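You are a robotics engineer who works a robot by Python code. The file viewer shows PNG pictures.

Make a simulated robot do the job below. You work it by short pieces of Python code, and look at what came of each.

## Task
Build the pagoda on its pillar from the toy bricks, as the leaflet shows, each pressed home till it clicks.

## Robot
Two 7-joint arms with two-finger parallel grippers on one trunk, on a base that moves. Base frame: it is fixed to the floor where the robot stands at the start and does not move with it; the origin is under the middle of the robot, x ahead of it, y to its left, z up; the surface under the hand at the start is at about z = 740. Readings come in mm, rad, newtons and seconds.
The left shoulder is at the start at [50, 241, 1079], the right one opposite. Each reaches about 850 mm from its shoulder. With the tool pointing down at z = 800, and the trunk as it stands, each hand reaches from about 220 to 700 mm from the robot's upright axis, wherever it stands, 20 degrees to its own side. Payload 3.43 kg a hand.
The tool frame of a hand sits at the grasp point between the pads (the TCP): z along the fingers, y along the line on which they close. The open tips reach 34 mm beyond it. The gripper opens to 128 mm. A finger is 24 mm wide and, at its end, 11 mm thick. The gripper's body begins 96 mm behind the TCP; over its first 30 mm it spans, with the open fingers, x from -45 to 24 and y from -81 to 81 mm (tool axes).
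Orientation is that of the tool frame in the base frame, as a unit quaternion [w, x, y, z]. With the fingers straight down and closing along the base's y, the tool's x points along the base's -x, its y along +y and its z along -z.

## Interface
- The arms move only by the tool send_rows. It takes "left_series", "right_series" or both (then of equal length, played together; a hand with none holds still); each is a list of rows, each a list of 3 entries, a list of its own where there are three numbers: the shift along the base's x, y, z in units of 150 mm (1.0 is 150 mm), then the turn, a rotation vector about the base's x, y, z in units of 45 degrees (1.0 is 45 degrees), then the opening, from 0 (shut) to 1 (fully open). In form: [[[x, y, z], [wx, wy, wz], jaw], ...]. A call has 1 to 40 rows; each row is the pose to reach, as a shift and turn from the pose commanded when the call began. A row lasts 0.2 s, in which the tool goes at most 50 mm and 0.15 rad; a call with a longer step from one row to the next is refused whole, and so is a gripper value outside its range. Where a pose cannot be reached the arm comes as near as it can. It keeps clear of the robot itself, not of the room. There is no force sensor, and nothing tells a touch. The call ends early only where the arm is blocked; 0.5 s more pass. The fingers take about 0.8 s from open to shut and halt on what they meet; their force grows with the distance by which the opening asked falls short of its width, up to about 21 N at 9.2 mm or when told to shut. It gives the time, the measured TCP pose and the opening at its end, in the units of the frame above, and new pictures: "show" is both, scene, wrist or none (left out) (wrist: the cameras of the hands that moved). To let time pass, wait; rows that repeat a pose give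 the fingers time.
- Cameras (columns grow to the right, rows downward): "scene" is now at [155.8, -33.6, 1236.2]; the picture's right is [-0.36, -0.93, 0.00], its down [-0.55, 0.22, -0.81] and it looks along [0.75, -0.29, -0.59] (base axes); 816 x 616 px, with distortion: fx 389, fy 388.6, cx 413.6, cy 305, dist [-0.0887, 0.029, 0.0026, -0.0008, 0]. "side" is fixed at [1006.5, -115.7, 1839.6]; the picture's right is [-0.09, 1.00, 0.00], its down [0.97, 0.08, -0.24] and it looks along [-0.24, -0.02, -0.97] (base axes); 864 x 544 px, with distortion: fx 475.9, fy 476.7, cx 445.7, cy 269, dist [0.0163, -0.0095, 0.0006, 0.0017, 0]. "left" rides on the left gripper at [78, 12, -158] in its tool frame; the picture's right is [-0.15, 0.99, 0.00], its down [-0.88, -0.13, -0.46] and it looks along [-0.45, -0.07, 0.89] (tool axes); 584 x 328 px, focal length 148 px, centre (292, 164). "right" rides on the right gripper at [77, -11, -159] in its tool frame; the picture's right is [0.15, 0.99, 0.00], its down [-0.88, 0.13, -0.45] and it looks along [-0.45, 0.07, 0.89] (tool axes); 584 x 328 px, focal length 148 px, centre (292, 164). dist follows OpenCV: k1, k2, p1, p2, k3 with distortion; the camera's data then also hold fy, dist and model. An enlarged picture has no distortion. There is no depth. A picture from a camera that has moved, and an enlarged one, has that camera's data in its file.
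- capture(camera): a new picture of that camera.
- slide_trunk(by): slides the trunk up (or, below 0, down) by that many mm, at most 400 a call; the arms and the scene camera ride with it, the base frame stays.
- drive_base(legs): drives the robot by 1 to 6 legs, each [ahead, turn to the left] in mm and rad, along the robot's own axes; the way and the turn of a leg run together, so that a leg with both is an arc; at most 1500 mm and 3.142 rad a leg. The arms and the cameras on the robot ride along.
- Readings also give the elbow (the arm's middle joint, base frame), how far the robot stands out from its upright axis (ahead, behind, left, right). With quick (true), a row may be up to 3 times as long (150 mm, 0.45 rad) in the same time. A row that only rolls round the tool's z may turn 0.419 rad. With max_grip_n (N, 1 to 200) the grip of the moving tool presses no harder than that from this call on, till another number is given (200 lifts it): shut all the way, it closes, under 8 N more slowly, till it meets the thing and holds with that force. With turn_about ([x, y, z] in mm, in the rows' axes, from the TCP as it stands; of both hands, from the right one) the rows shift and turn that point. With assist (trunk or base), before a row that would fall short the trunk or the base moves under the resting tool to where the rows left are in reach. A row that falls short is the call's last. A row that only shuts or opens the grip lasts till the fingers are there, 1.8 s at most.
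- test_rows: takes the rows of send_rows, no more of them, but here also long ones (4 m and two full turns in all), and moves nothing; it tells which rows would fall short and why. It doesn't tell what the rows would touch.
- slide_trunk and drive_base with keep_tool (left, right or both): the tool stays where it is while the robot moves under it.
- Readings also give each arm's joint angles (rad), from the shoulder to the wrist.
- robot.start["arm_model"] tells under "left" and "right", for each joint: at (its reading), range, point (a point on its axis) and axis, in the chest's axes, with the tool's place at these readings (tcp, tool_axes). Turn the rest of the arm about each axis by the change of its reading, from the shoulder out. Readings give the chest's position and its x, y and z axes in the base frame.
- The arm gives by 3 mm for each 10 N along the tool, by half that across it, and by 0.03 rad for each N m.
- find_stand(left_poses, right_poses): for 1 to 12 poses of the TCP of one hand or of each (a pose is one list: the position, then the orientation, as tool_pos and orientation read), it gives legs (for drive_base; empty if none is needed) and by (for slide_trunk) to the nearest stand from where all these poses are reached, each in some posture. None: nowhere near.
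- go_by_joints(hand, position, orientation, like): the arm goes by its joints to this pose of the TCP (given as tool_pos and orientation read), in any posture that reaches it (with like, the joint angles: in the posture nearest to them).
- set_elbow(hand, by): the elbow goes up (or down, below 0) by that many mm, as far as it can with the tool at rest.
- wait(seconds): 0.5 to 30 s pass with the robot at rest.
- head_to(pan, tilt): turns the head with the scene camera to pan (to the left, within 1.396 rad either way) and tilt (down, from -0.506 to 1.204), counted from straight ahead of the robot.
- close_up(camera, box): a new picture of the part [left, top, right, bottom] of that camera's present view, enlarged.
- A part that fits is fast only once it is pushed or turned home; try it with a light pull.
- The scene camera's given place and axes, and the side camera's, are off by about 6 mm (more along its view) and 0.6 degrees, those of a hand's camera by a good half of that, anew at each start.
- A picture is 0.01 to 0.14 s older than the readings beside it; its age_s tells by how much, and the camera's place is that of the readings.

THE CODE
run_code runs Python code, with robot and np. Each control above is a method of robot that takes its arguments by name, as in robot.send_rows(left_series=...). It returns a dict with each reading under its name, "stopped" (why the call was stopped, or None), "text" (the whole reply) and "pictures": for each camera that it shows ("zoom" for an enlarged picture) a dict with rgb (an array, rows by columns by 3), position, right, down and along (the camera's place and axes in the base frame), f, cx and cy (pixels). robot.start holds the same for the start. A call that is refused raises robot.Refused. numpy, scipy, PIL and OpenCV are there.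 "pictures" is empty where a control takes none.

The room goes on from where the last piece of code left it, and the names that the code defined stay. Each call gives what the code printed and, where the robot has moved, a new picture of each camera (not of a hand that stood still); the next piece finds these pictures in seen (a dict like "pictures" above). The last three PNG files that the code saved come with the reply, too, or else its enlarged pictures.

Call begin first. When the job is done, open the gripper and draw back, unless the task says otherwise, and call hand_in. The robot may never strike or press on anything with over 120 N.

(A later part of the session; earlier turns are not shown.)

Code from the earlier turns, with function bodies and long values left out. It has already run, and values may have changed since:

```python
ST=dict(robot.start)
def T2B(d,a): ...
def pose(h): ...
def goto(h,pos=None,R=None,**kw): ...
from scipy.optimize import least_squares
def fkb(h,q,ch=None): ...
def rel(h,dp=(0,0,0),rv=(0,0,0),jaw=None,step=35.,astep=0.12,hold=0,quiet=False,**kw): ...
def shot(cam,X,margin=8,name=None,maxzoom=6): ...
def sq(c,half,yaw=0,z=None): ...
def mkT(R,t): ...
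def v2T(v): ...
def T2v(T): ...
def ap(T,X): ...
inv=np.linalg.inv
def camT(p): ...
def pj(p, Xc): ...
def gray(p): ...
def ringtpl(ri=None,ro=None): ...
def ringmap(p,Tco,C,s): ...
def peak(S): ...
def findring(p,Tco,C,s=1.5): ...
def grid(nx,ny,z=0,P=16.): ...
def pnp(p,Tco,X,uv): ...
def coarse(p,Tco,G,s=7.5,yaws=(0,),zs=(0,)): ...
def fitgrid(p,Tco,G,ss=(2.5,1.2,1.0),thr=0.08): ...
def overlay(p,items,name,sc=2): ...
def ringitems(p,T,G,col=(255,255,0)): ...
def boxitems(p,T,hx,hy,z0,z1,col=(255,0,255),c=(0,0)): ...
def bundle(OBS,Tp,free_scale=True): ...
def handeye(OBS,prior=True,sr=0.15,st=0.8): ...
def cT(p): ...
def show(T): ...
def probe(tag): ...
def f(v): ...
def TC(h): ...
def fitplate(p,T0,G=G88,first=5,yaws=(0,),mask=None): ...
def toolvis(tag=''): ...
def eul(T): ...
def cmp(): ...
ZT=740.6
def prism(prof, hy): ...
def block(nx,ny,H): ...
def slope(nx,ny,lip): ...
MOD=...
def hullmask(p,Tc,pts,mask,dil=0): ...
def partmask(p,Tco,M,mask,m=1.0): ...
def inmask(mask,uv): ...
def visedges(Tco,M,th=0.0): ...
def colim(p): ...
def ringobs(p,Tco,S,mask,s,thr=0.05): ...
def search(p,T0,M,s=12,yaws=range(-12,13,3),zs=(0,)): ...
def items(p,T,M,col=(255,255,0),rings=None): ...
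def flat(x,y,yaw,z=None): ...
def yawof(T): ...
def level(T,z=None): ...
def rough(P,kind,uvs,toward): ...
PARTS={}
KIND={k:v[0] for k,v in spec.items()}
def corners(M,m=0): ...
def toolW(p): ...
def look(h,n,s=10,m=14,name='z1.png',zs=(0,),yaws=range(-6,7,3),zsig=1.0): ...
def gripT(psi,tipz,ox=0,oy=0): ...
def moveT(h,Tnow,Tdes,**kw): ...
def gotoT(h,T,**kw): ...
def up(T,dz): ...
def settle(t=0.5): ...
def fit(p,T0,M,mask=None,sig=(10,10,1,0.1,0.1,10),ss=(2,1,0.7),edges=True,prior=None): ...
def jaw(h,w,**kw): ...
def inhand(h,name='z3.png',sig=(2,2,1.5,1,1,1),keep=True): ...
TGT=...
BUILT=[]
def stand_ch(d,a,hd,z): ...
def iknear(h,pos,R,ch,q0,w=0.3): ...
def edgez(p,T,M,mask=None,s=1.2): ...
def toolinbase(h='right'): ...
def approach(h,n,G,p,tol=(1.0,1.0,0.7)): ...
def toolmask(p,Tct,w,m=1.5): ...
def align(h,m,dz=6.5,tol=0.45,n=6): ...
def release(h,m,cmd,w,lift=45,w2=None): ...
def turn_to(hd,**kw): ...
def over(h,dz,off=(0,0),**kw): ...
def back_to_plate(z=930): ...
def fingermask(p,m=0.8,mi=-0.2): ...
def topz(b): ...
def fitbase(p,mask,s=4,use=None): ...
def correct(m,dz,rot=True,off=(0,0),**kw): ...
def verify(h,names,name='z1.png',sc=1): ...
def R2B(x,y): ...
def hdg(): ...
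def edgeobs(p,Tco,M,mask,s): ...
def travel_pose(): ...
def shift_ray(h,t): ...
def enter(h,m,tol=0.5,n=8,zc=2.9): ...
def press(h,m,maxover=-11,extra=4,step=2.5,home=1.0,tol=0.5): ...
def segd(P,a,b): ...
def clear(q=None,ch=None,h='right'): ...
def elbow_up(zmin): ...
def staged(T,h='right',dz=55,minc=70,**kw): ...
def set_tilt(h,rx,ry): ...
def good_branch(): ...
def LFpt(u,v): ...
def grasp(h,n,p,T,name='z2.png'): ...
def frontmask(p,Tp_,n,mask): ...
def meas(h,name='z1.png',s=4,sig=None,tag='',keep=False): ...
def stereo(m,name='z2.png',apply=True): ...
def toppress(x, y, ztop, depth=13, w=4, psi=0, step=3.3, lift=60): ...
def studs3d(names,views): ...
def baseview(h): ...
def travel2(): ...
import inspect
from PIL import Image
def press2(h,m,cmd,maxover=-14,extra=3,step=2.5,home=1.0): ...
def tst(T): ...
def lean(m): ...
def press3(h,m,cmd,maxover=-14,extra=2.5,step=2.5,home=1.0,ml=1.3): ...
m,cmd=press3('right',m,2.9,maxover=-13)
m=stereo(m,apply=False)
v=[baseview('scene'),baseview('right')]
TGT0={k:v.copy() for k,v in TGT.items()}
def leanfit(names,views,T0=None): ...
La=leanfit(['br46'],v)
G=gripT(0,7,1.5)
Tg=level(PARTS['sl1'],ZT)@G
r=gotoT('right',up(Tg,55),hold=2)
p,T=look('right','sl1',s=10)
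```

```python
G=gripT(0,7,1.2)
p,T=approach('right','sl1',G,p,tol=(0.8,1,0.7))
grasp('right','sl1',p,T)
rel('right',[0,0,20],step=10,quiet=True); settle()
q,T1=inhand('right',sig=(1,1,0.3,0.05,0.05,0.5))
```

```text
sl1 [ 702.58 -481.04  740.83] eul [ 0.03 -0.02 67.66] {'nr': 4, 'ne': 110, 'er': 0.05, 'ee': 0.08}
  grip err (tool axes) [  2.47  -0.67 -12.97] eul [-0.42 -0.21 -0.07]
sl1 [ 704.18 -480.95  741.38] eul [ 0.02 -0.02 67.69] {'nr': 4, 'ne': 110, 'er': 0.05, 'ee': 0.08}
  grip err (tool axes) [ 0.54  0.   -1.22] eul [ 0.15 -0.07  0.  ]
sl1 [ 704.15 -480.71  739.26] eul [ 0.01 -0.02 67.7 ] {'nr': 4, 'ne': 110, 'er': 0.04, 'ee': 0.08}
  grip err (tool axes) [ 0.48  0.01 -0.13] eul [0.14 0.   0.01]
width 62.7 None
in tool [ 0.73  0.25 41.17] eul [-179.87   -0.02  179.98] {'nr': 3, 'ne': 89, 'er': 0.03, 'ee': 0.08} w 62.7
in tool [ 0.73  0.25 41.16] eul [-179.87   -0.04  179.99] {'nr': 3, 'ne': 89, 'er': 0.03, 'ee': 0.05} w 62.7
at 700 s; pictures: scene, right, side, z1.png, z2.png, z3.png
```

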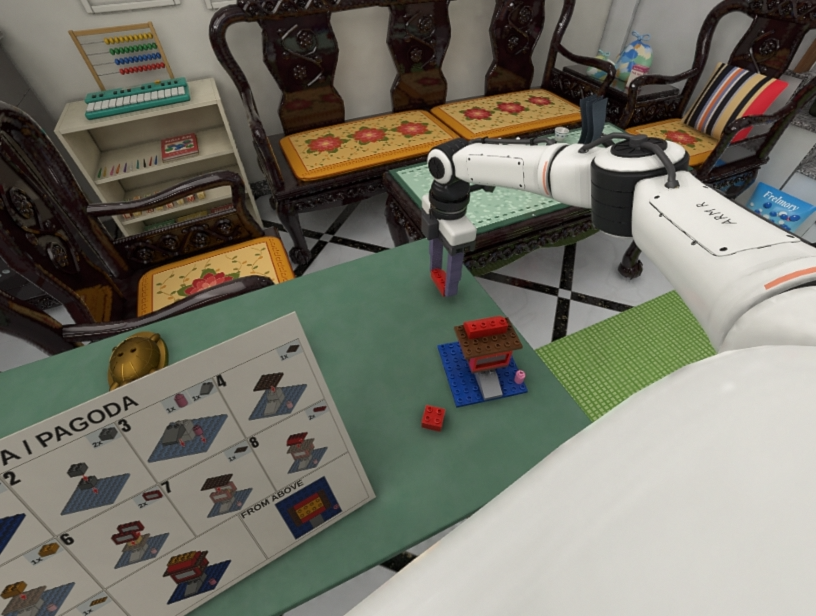

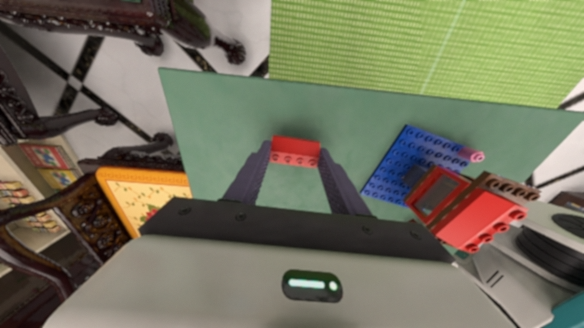

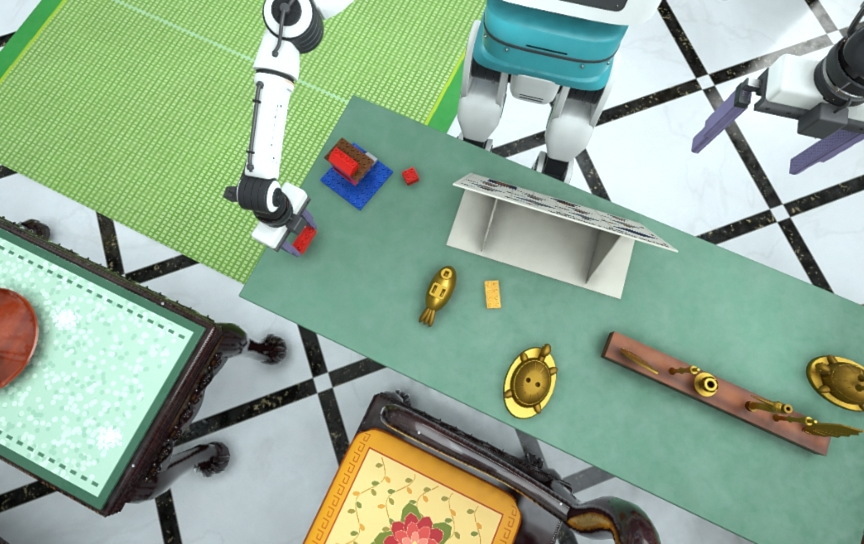

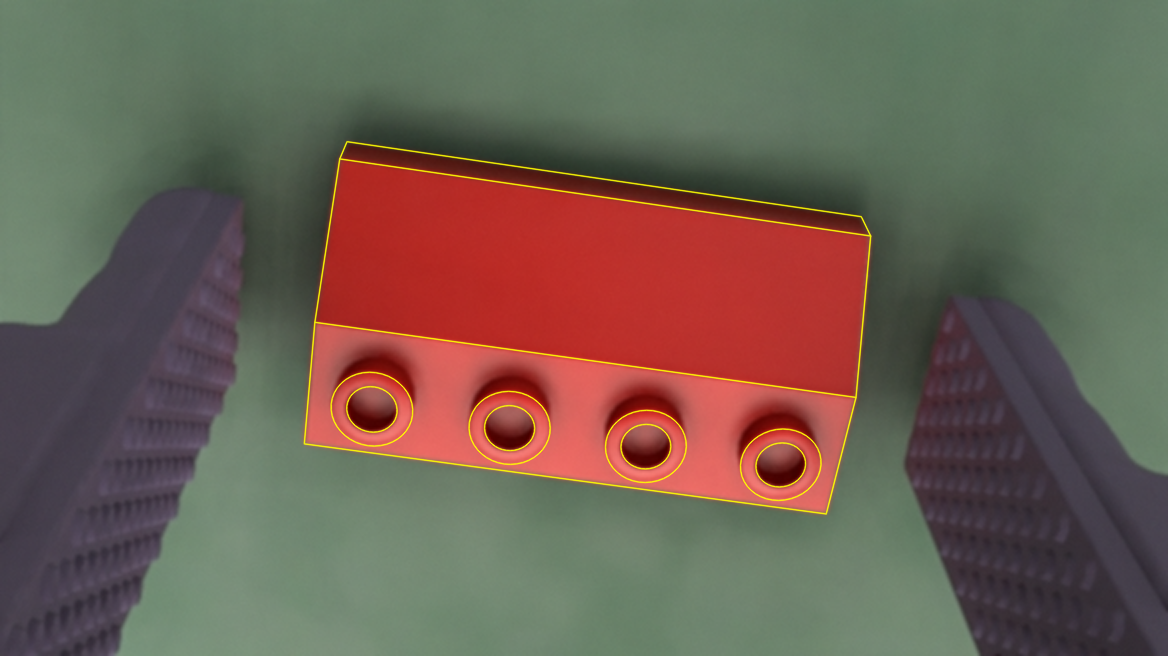

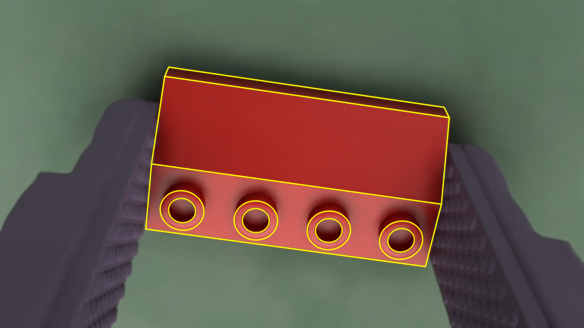

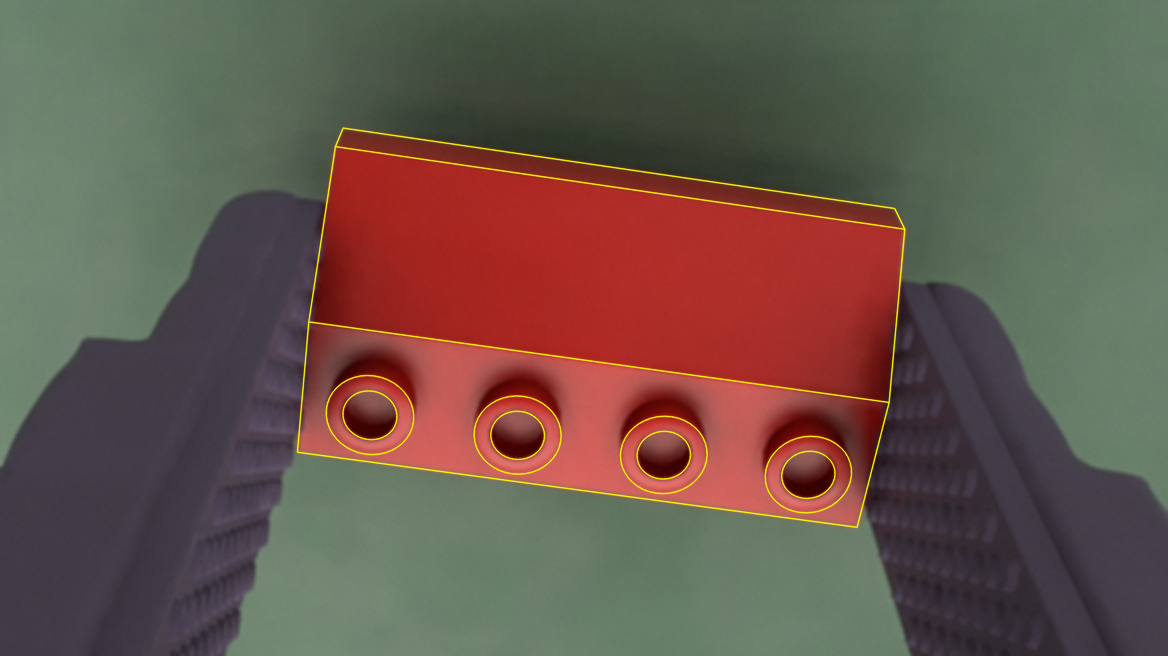

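```python
P,R=pose('right'); r=goto('right',[P[0],P[1],965]); assert not r['short']
r=over('right',85,off=(-8,0)); assert not r['short']
r=over('right',36,off=(-8,0),hold=2); settle()
m=meas('right',s=7)
m=stereo(m)
```

```text
right p=[ 704.6 -479.4  963.5] yaw=67.73 zaxis=[0.19 0.13] w=62.7 elbow=[403.9, -456.3, 1205.3] chestz=1189.6 stop=None
right p=[ 508.3 -372.   963.1] yaw=-32.15 zaxis=[-0.69  0.91] w=62.7 elbow=[249.1, -515.9, 1197.0] chestz=1186.4 stop=None
right p=[ 504.4 -374.7  915.7] yaw=-32.05 zaxis=[-0.2   0.54] w=62.7 elbow=[240.5, -516.0, 1186.4] chestz=1186.4 stop=None
 ERR [-11.06  -2.41  37.5 ] deg [-0.07 -0.17  0.04] | slip [0.02 0.04 0.  ] | base [ 526.06 -384.54  741.76] -32.2 tcpz 916.1 w 62.7 [3, 88, 0.23, 0.05] [14, 165, 0.07, 0.14]
stereo: along ray -1.16 miss 0.24 angle 27.0 ERR [-11.56  -2.49  38.55] {'nr': 2, 'ne': 47, 'er': 0.1, 'ee': 0.04} {'nr': 29, 'ne': 283, 'er': 0.07, 'ee': 0.08}
at 707 s; pictures: scene, right, side, z1.png, z2.png
```

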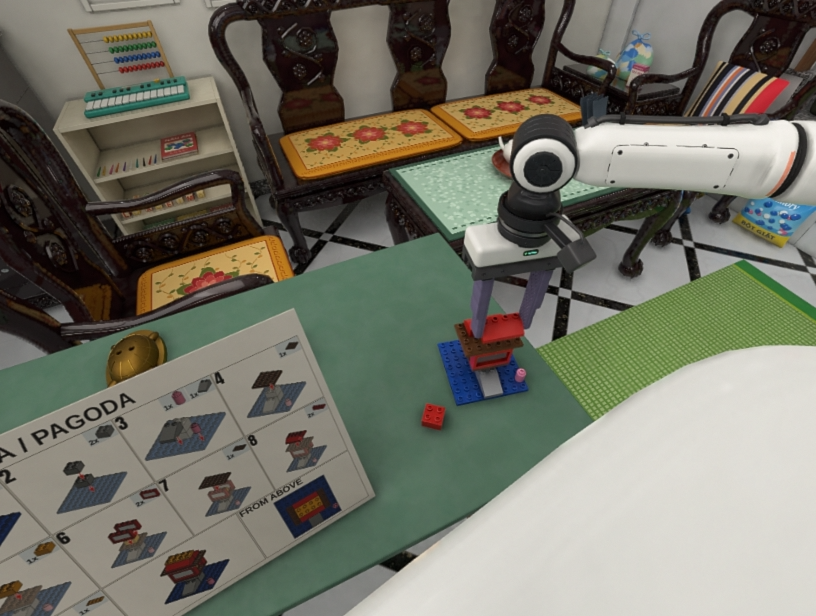

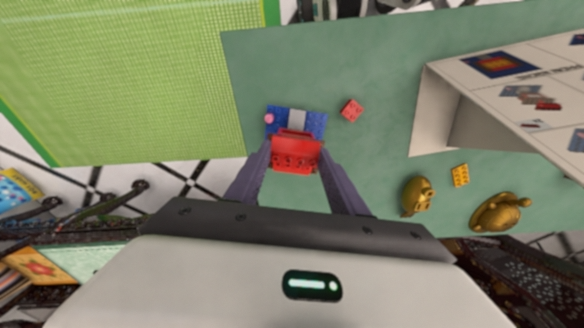

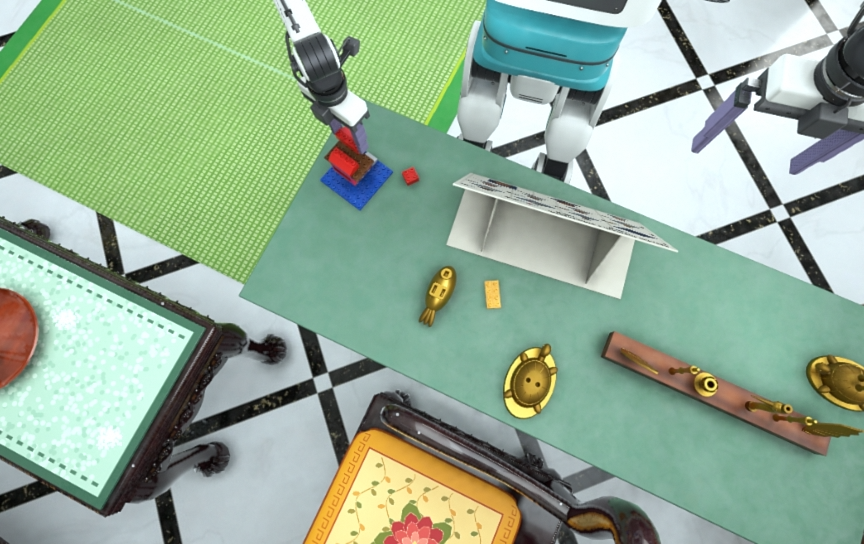

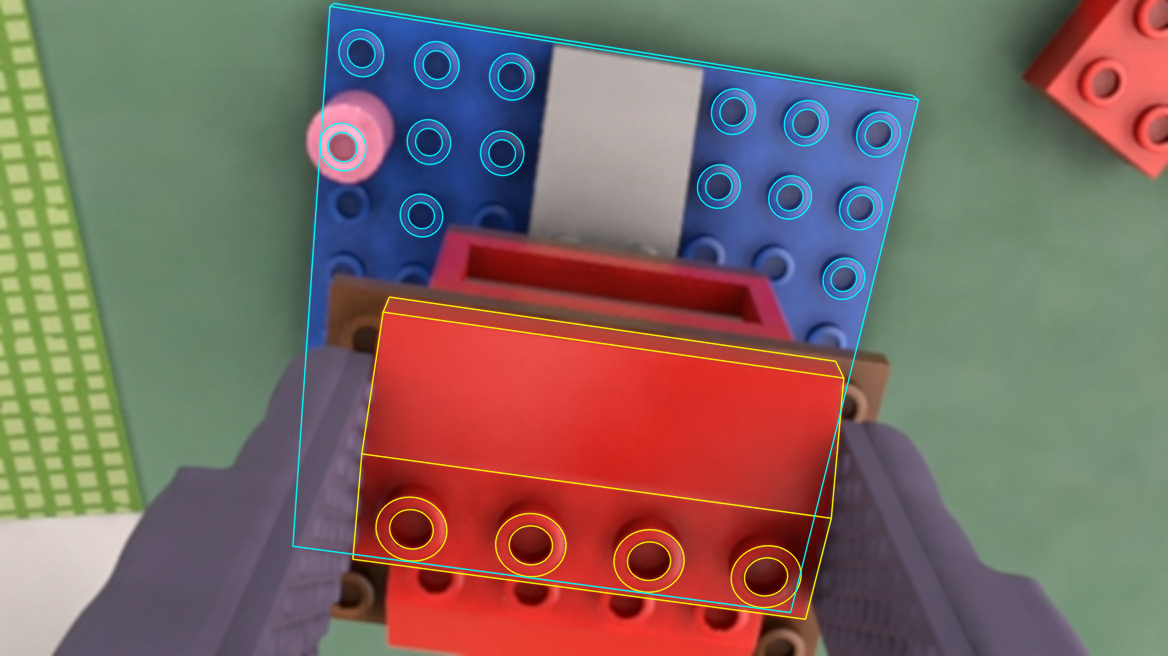

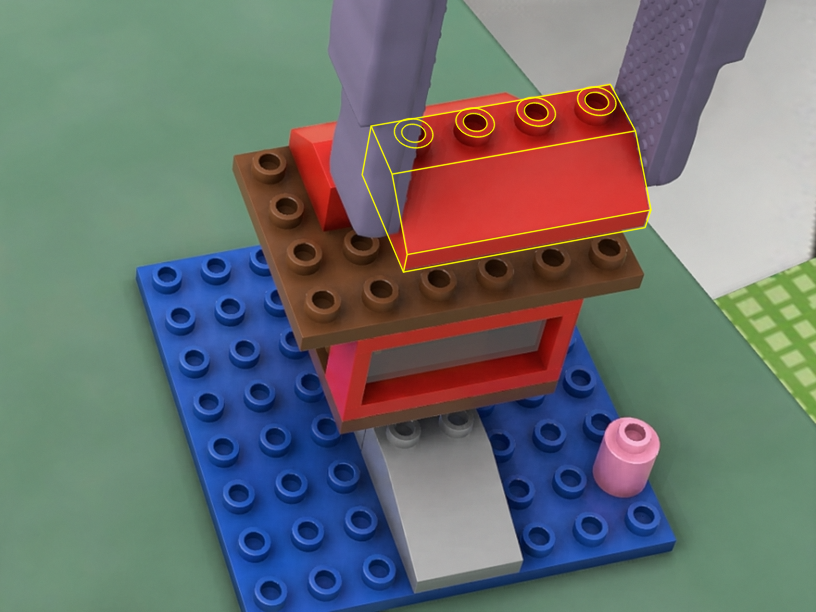

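```python
correct(m,26,off=(-5,0)); m=meas('right',name=None)
correct(m,9,off=(-4,0)); m=meas('right',name=None)
m=stereo(m); m=meas('right'); m=stereo(m)
```

```text
ERR [-4.2   1.03 25.32] deg [-0.08 -0.16 -0.07] | slip [-0.09  0.06  0.  ] | base [ 525.13 -384.85  740.17] -32.26 tcpz 901.7 w 62.7 [3, 89, 0.34, 0.07] [13, 203, 0.06, 0.12]
 ERR [-5.03 -0.08  9.51] deg [ 0.06  0.29 -0.03] | slip [-0.08  0.06  0.  ] | base [ 526.37 -384.66  741.5 ] -32.17 tcpz 887.2 w 62.7 [3, 68, 0.34, 0.15] [13, 157, 0.06, 0.13]
stereo: along ray 0.39 miss 0.2 angle 26.0 ERR [-4.87 -0.05  9.15] {'nr': 2, 'ne': 53, 'er': 0.15, 'ee': 0.05} {'nr': 24, 'ne': 281, 'er': 0.07, 'ee': 0.07}
 ERR [-4.92 -0.06  9.17] deg [ 0.06  0.31 -0.  ] | slip [ 0.05 -0.04  0.  ] | base [ 526.36 -384.67  741.48] -32.17 tcpz 887.2 w 62.7 [3, 68, 0.26, 0.15] [13, 158, 0.06, 0.14]
stereo: along ray 0.03 miss 0.22 angle 26.0 ERR [-4.9  -0.06  9.14] {'nr': 2, 'ne': 53, 'er': 0.14, 'ee': 0.04} {'nr': 24, 'ne': 283, 'er': 0.07, 'ee': 0.07}
at 710 s; pictures: scene, right, side, z1.png, z2.png
```

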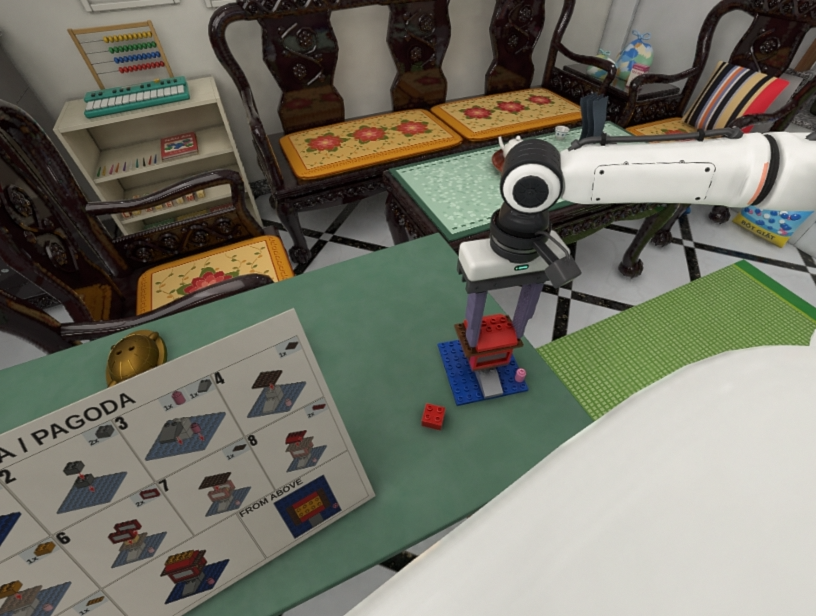

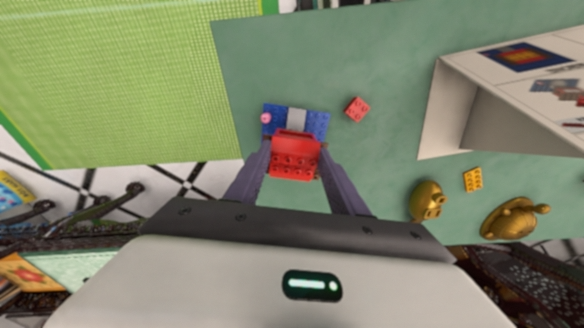

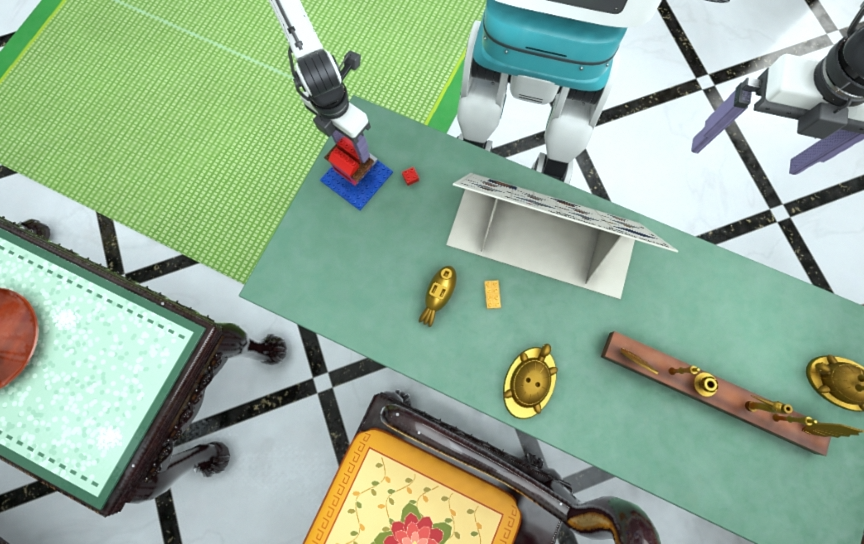

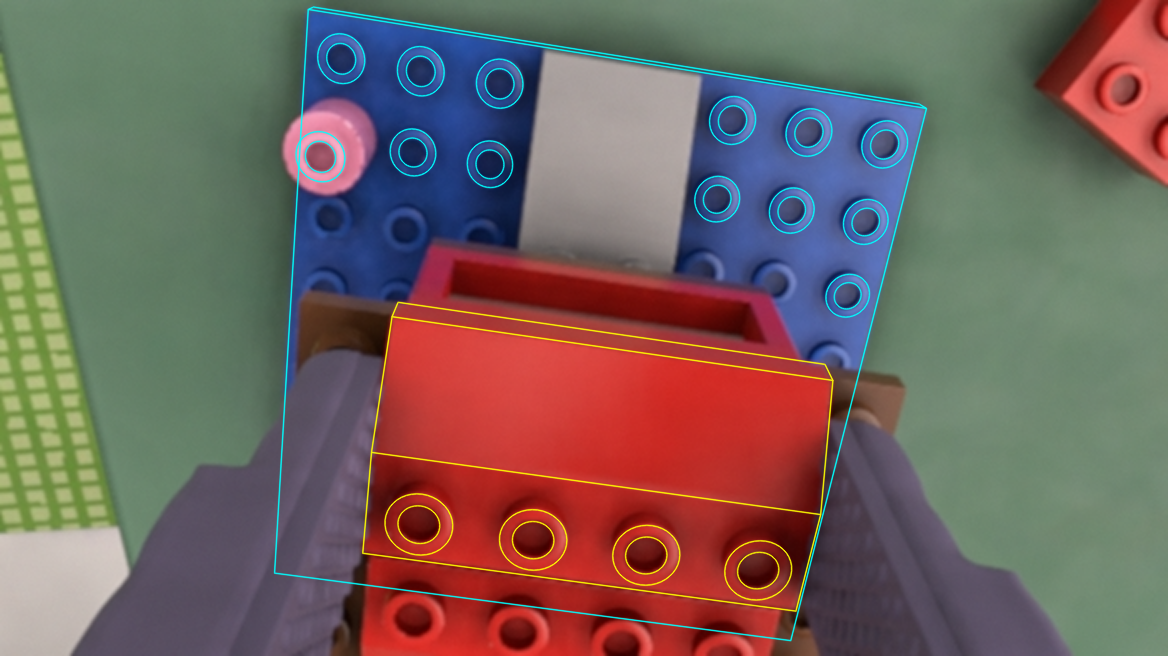

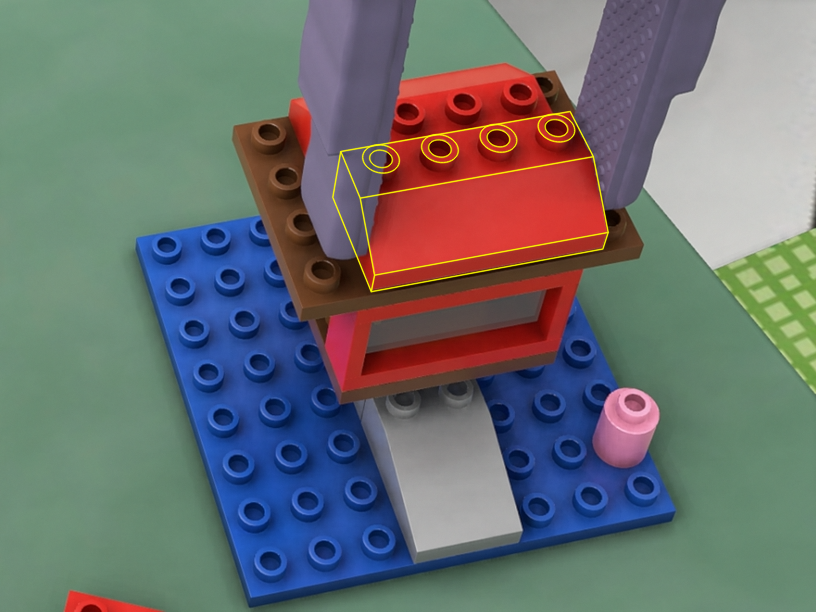

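```python
src=inspect.getsource(meas).replace("ap(PARTS['base'],corners(MOD['base'],0))])","ap(PARTS['base'],corners(MOD['base'],0)),ap(PARTS['base']@TGT['sl2'],corners(MOD['rs'],0))])")
exec(src)
m=meas('right')
correct(m,7.5,off=(-1.0,0),rot=False); m=meas('right'); m=stereo(m,apply=False)
```

```text
ERR [-4.81 -0.15  9.42] deg [0.11 0.4  0.03] | slip [ 0.02 -0.02  0.  ] | base [ 526.37 -384.7   741.22] -32.17 tcpz 887.2 w 62.7 [3, 67, 0.32, 0.13] [17, 203, 0.12, 0.13]
 ERR [-0.62 -0.05  7.42] deg [ 0.1   0.44 -0.02] | slip [ 0.01 -0.02  0.  ] | base [ 526.58 -384.58  742.14] -32.25 tcpz 885.0 w 62.7 [3, 87, 0.32, 0.06] [15, 198, 0.14, 0.14]
stereo: along ray 0.58 miss 0.05 angle 26.0 ERR [-0.37 -0.01  6.89] {'nr': 2, 'ne': 48, 'er': 0.12, 'ee': 0.04} {'nr': 24, 'ne': 312, 'er': 0.07, 'ee': 0.07}
at 711 s; pictures: scene, right, side, z1.png, z2.png
```

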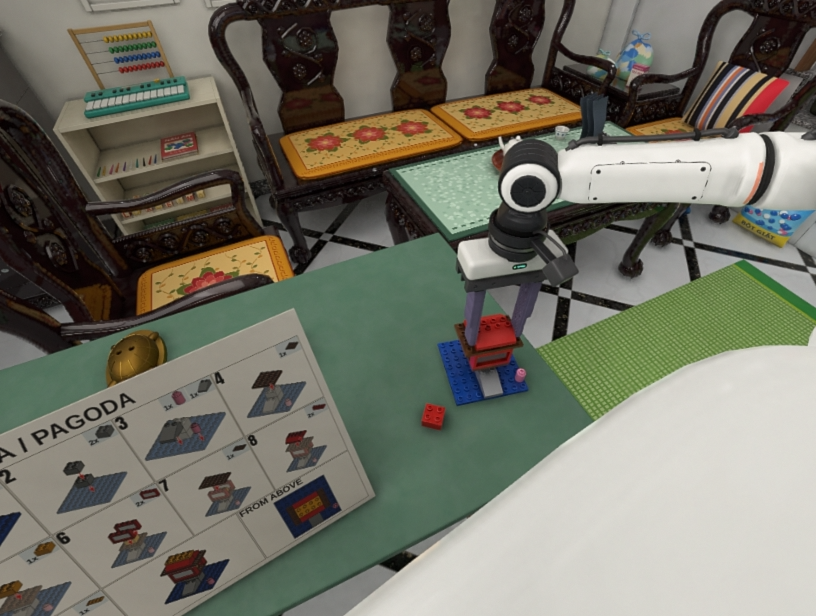

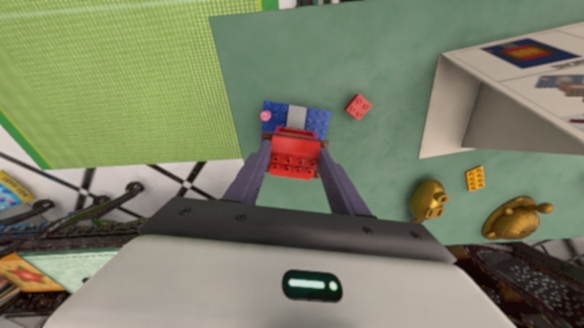

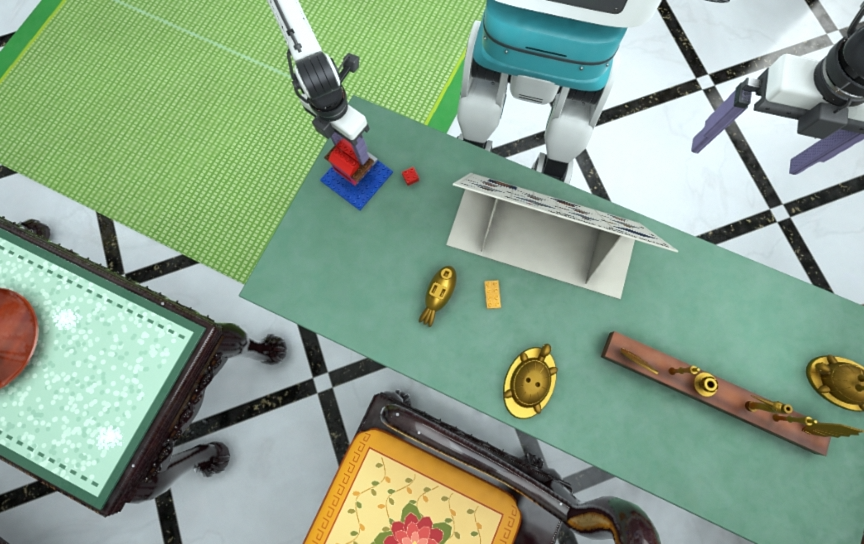

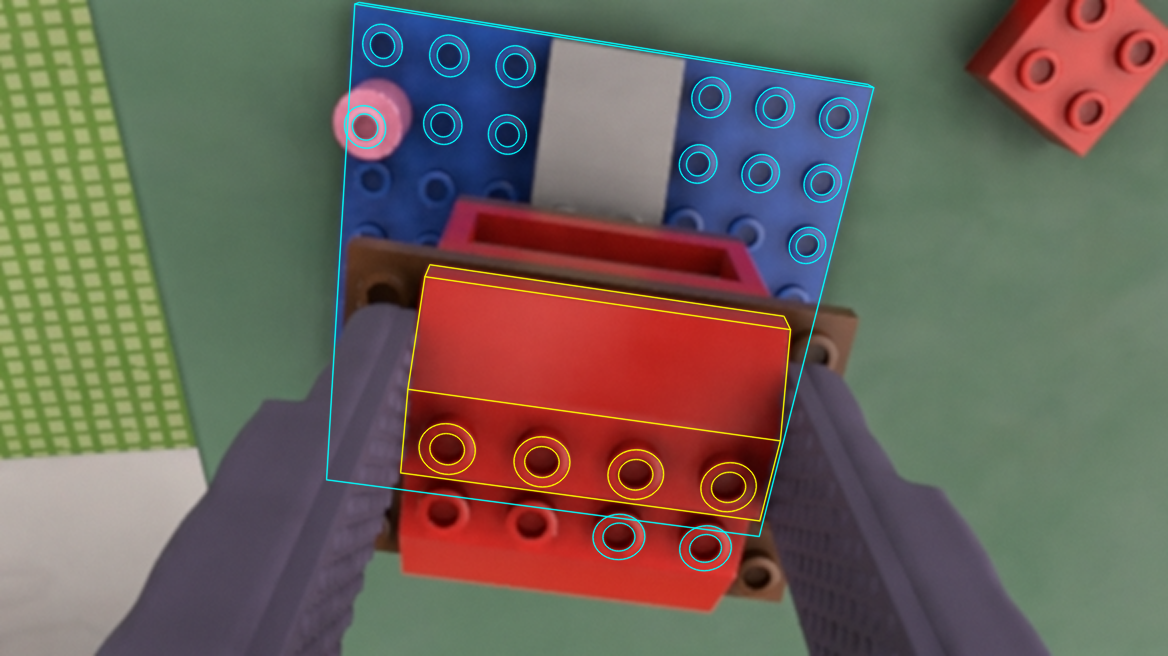

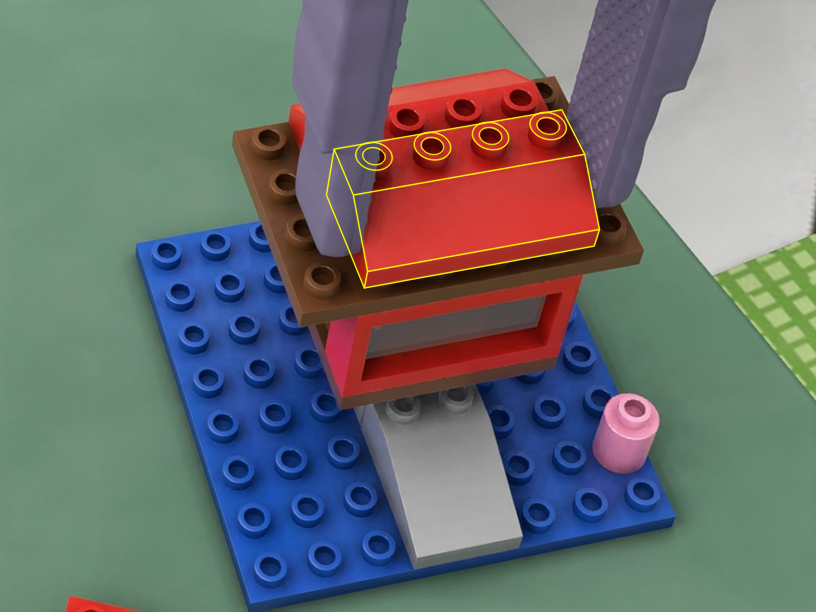

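```python
m=stereo(m); m=meas('right',name=None)
m,ok=enter('right',m,tol=0.5,n=8); print(ok)
m=meas('right'); m=stereo(m,apply=False)
```

```text
stereo: along ray 0.58 miss 0.05 angle 26.0 ERR [-0.37 -0.01  6.89] {'nr': 2, 'ne': 48, 'er': 0.12, 'ee': 0.04} {'nr': 24, 'ne': 311, 'er': 0.07, 'ee': 0.07}
 ERR [-0.45 -0.04  6.87] deg [0.1  0.48 0.  ] | slip [ 0.07  0.01 -0.  ] | base [ 526.6  -384.55  742.16] -32.26 tcpz 885.0 w 62.7 [3, 87, 0.26, 0.07] [14, 200, 0.11, 0.14]
entry ERR [-0.13 -0.01  3.6 ] deg [-0.06  0.55 -0.02] | slip [0.07 0.02 0.  ] | base [ 525.41 -384.87  740.93] -32.24 tcpz 880.7 w 62.7 [3, 87, 0.28, 0.06] [17, 202, 0.22, 0.15]
True
 ERR [-0.1  -0.02  3.5 ] deg [-0.06  0.57 -0.02] | slip [0.04 0.02 0.  ] | base [ 525.44 -384.88  741.03] -32.24 tcpz 880.7 w 62.7 [3, 89, 0.26, 0.07] [17, 201, 0.22, 0.16]
stereo: along ray -0.53 miss 0.24 angle 26.0 ERR [-0.32 -0.06  3.98] {'nr': 2, 'ne': 54, 'er': 0.14, 'ee': 0.05} {'nr': 24, 'ne': 255, 'er': 0.05, 'ee': 0.07}
at 712 s; pictures: scene, right, side, z1.png, z2.png
```

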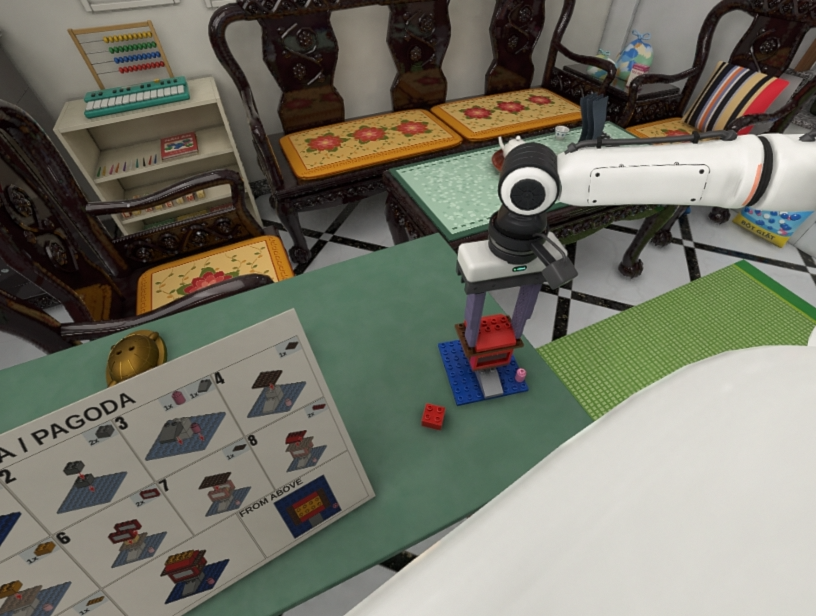

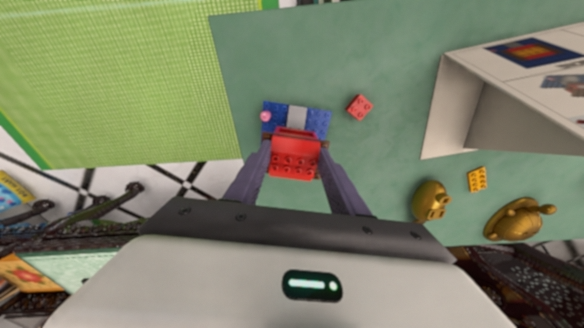

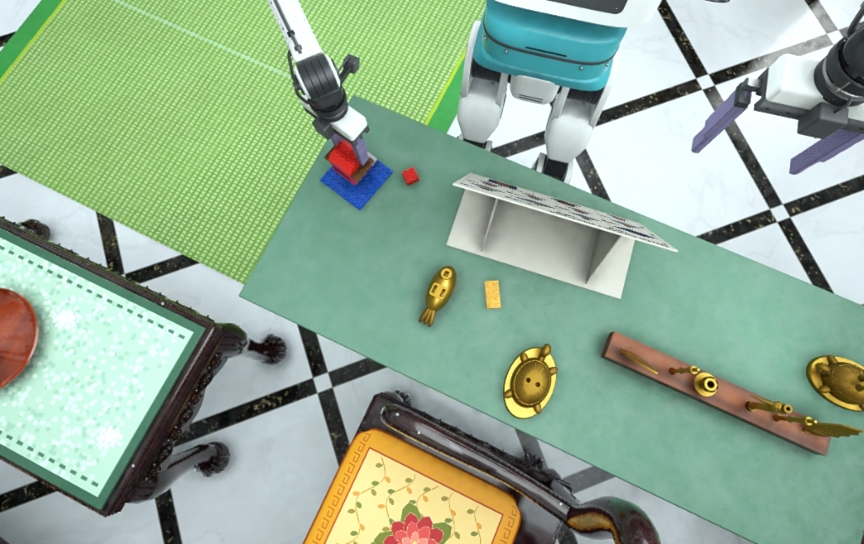

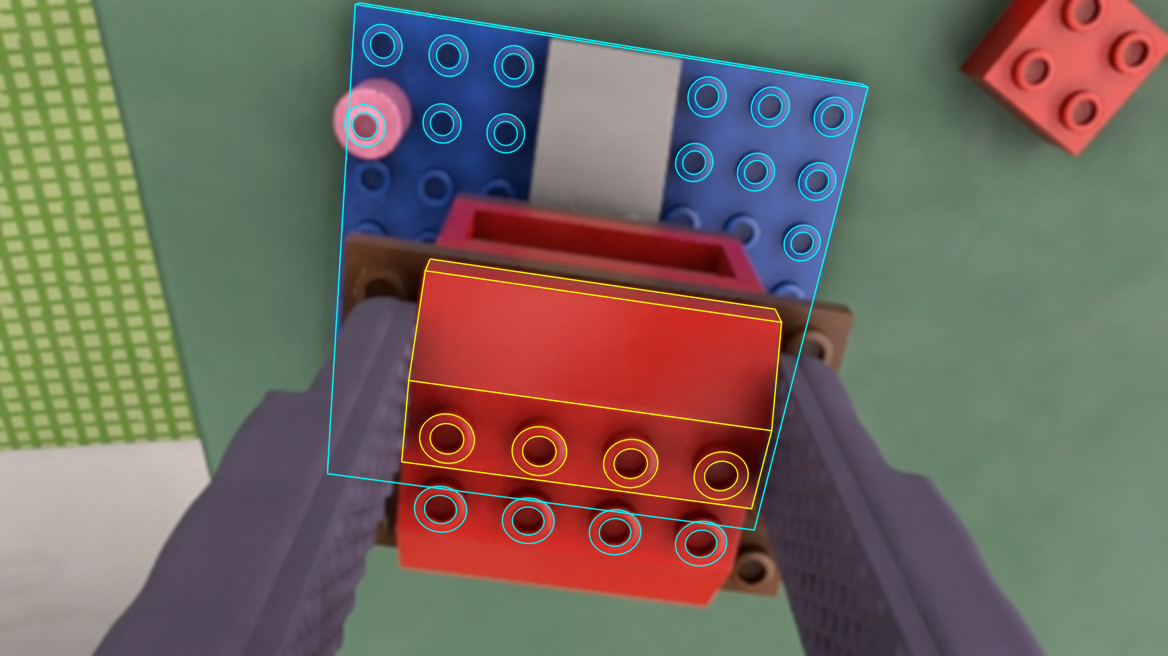

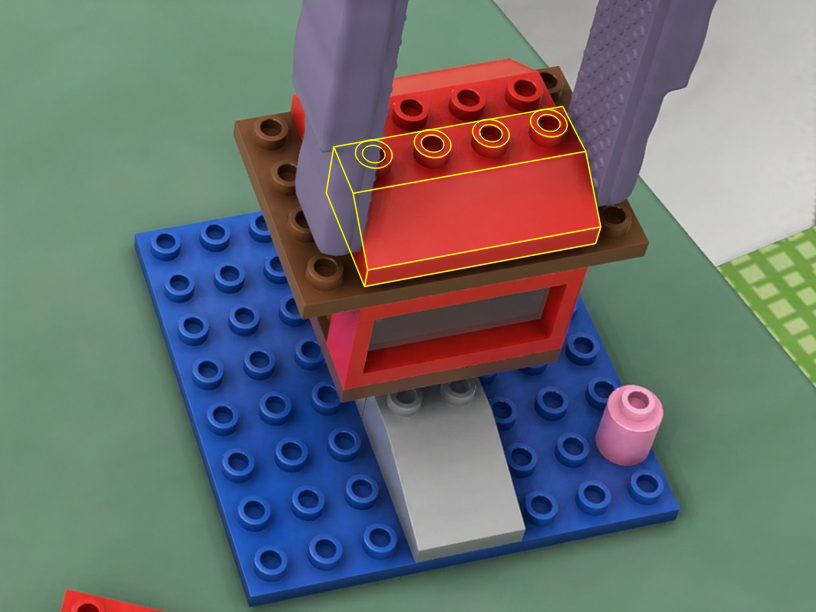

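```python
cmd=2.9
while cmd-2.5>=-13 and m['E'][2,3]>1.0:
    r=rel('right',[0,0,-2.5],hold=2,quiet=True); cmd-=2.5; settle(); m=meas('right',name=None,tag=f'cmd {cmd:.1f}')
    if r['stopped'] or np.linalg.norm(m['E'][:2,3])>1.9 or np.abs(eul(m['E'])).max()>1.7: print('drift'); break
m=meas('right'); m=stereo(m,apply=False)
```

```text
cmd 0.4 ERR [0.06 0.01 3.14] deg [ 0.11  0.61 -0.01] | slip [ 0.05 -0.01  0.  ] | base [ 525.89 -384.83  740.82] -32.22 tcpz 880.4 w 62.7 [3, 89, 0.26, 0.06] [17, 204, 0.15, 0.14]
cmd -2.1 ERR [0.01 0.34 2.81] deg [-0.04  0.71 -0.06] | slip [0.02 0.01 0.  ] | base [ 525.23 -385.39  740.83] -32.29 tcpz 880.1 w 62.7 [3, 88, 0.28, 0.06] [17, 216, 0.15, 0.14]
cmd -4.6 ERR [-0.16  0.28  2.8 ] deg [0.12 0.96 0.01] | slip [0.04 0.01 0.  ] | base [ 526.43 -384.64  740.13] -32.27 tcpz 879.8 w 62.7 [3, 87, 0.29, 0.07] [16, 205, 0.22, 0.17]
cmd -7.1 ERR [-0.03  0.45  1.63] deg [-0.06  0.91 -0.07] | slip [ 0.01 -0.01  0.  ] | base [ 525.44 -385.54  740.34] -32.23 tcpz 879.2 w 62.7 [3, 86, 0.28, 0.07] [15, 213, 0.16, 0.18]
cmd -9.6 ERR [-0.04  0.46 -0.07] deg [-0.26  0.67  0.03] | slip [ 0.02 -0.02 -0.  ] | base [ 526.64 -383.98  740.67] -32.24 tcpz 877.8 w 62.7 [3, 85, 0.24, 0.08] [13, 215, 0.19, 0.19]
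 ERR [-0.04  0.43  0.  ] deg [-0.24  0.69  0.02] | slip [ 0.   -0.01 -0.  ] | base [ 526.68 -383.98  740.6 ] -32.23 tcpz 877.8 w 62.7 [3, 83, 0.23, 0.09] [15, 217, 0.2, 0.17]
stereo: along ray 0.07 miss 0.12 angle 25.0 ERR [-0.01  0.43 -0.06] {'nr': 2, 'ne': 55, 'er': 0.18, 'ee': 0.05} {'nr': 24, 'ne': 281, 'er': 0.06, 'ee': 0.1}
at 718 s; pictures: scene, right, side, z1.png, z2.png
```

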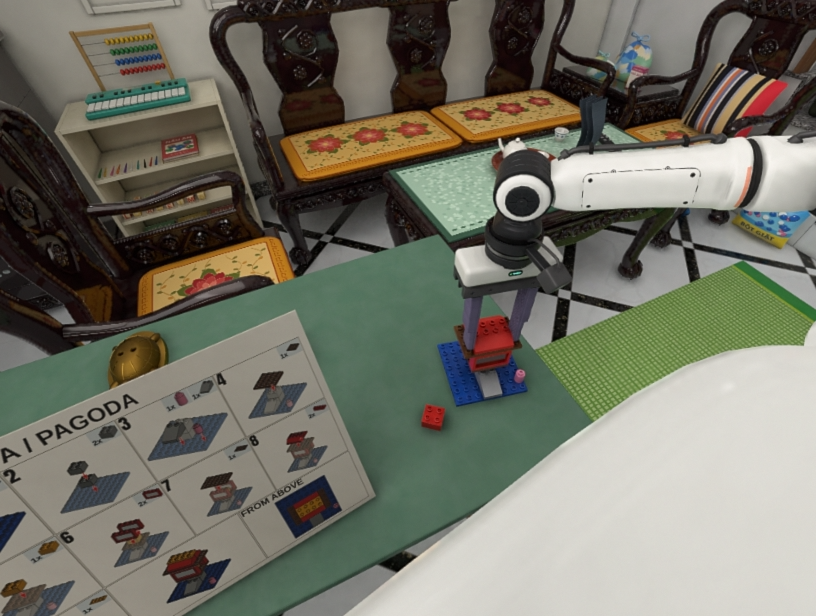

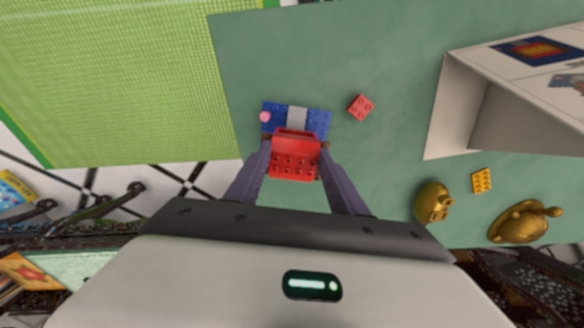

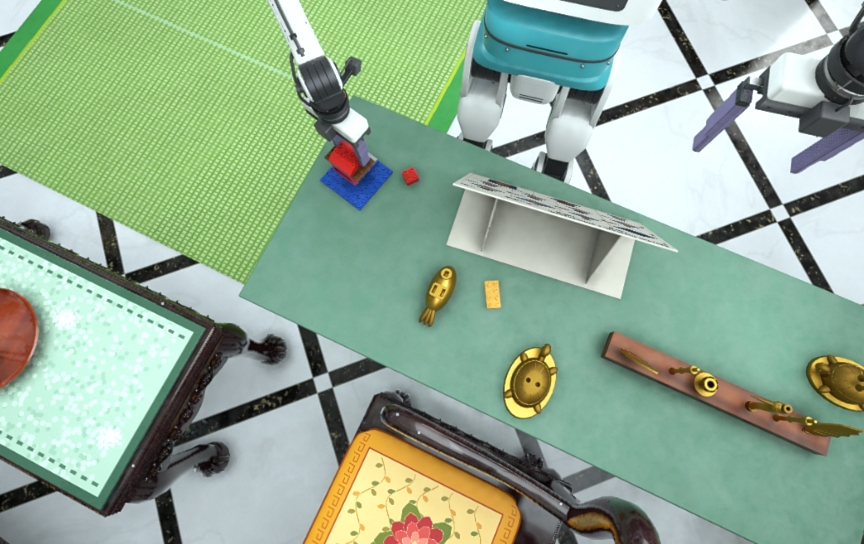

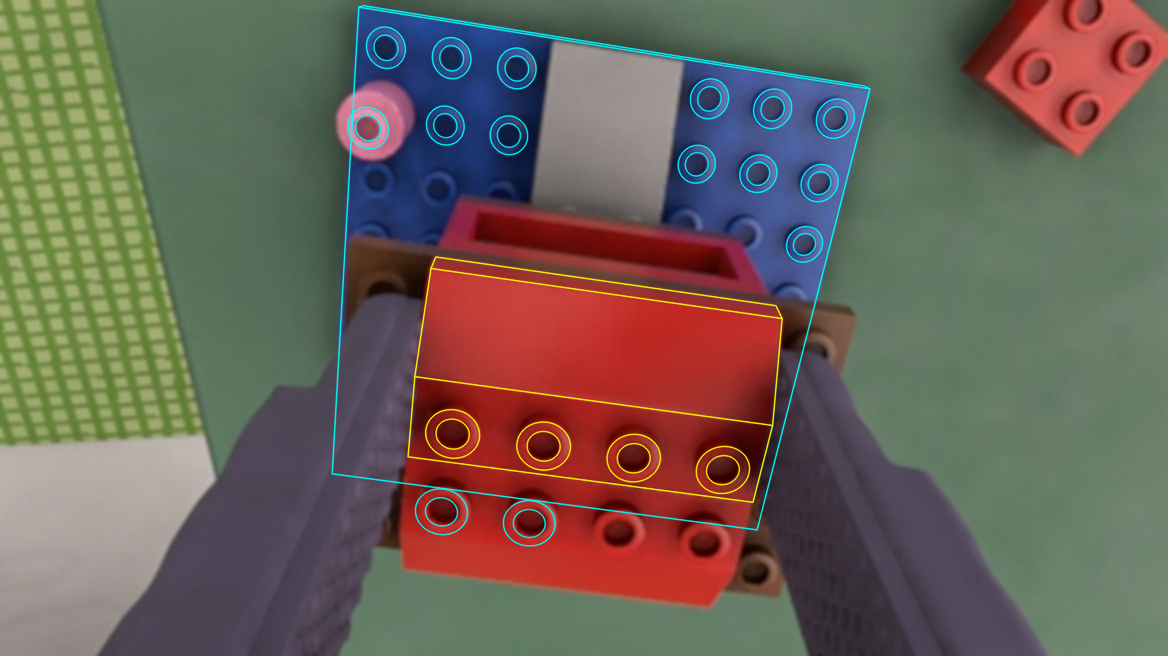

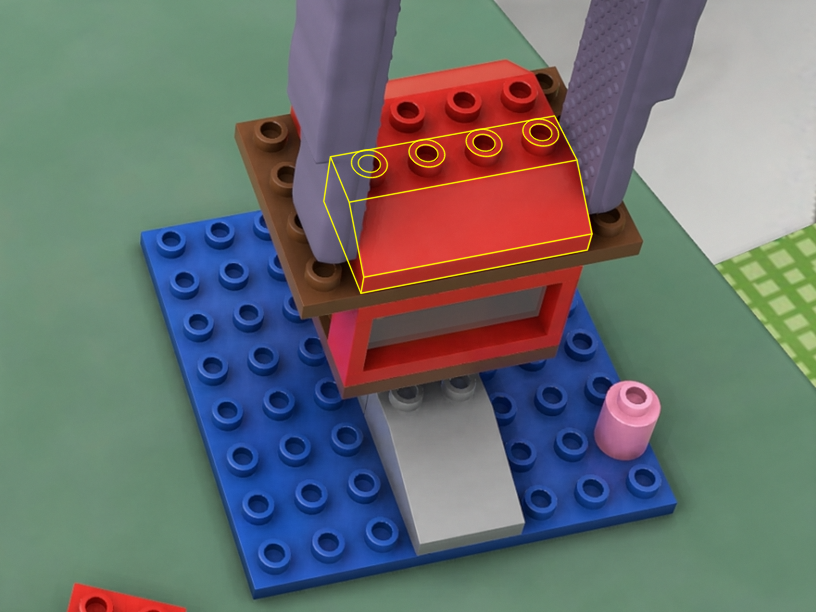

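```python
d=PARTS['base'][:3,:3]@np.array([-0.8,0,0]); d[2]=-2.5
r=rel('right',d,hold=2,quiet=True); cmd-=2.5; settle(); m=meas('right',name=None,tag=f'cmd {cmd:.1f}')
release('right',m,cmd,80,lift=60)
goto('right',np.r_[T2B(300,120),1000],quiet=True); settle()
v=[baseview('scene'),baseview('right')]
for nn in (['br46'],['sl2'],['sl1'],['br46','sl1','sl2']): L=leanfit(nn,v)
sv=dict(TGT); TGT.update(TGT0); o=studs3d(['br46','sl2','sl1'],v); TGT.update(sv)
```

```text
cmd -12.1 ERR [ 0.24  0.56 -0.81] deg [-0.11  0.36  0.14] | slip [-0.13  0.02 -0.  ] | base [ 526.25 -384.46  739.39] -32.24 tcpz 876.4 w 62.7 [3, 87, 0.08, 0.14] [14, 215, 0.19, 0.19]
width 79.3 None
scene {'nr': 22, 'ne': 90, 'er': 0.02, 'ee': 0.08}
right {'nr': 13, 'ne': 140, 'er': 0.05, 'ee': 0.05}
['br46'] at z=100: [0.13 0.33 0.19] deg [0.42 0.23 0.02] n 8 res 0.015
['sl2'] at z=100: [0.06 0.35 0.53] deg [-0.02  0.24  0.02] n 8 res 0.017
['sl1'] at z=100: [0.84 0.36 0.74] deg [-0.02 -0.43  0.05] n 8 res 0.01
['br46', 'sl1', 'sl2'] at z=100: [0.12 0.33 0.49] deg [-0.02  0.16  0.01] n 24 res 0.042
br46 mean [-0.    0.07  0.22] z each [ 0.63  0.55  0.71  0.53  0.62 -1.2  -0.96  0.49  0.53  0.33]
sl2 mean [0.14 0.37 0.5 ] z each [0.44 0.54 0.51 0.52]
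sl1 mean [0.69 0.36 0.68] z each [0.73 0.67 0.68 0.65]
at 724 s; pictures: scene, right, side, 1525_zoom.png, 1533_zoom.png, 1535_zoom.png
```

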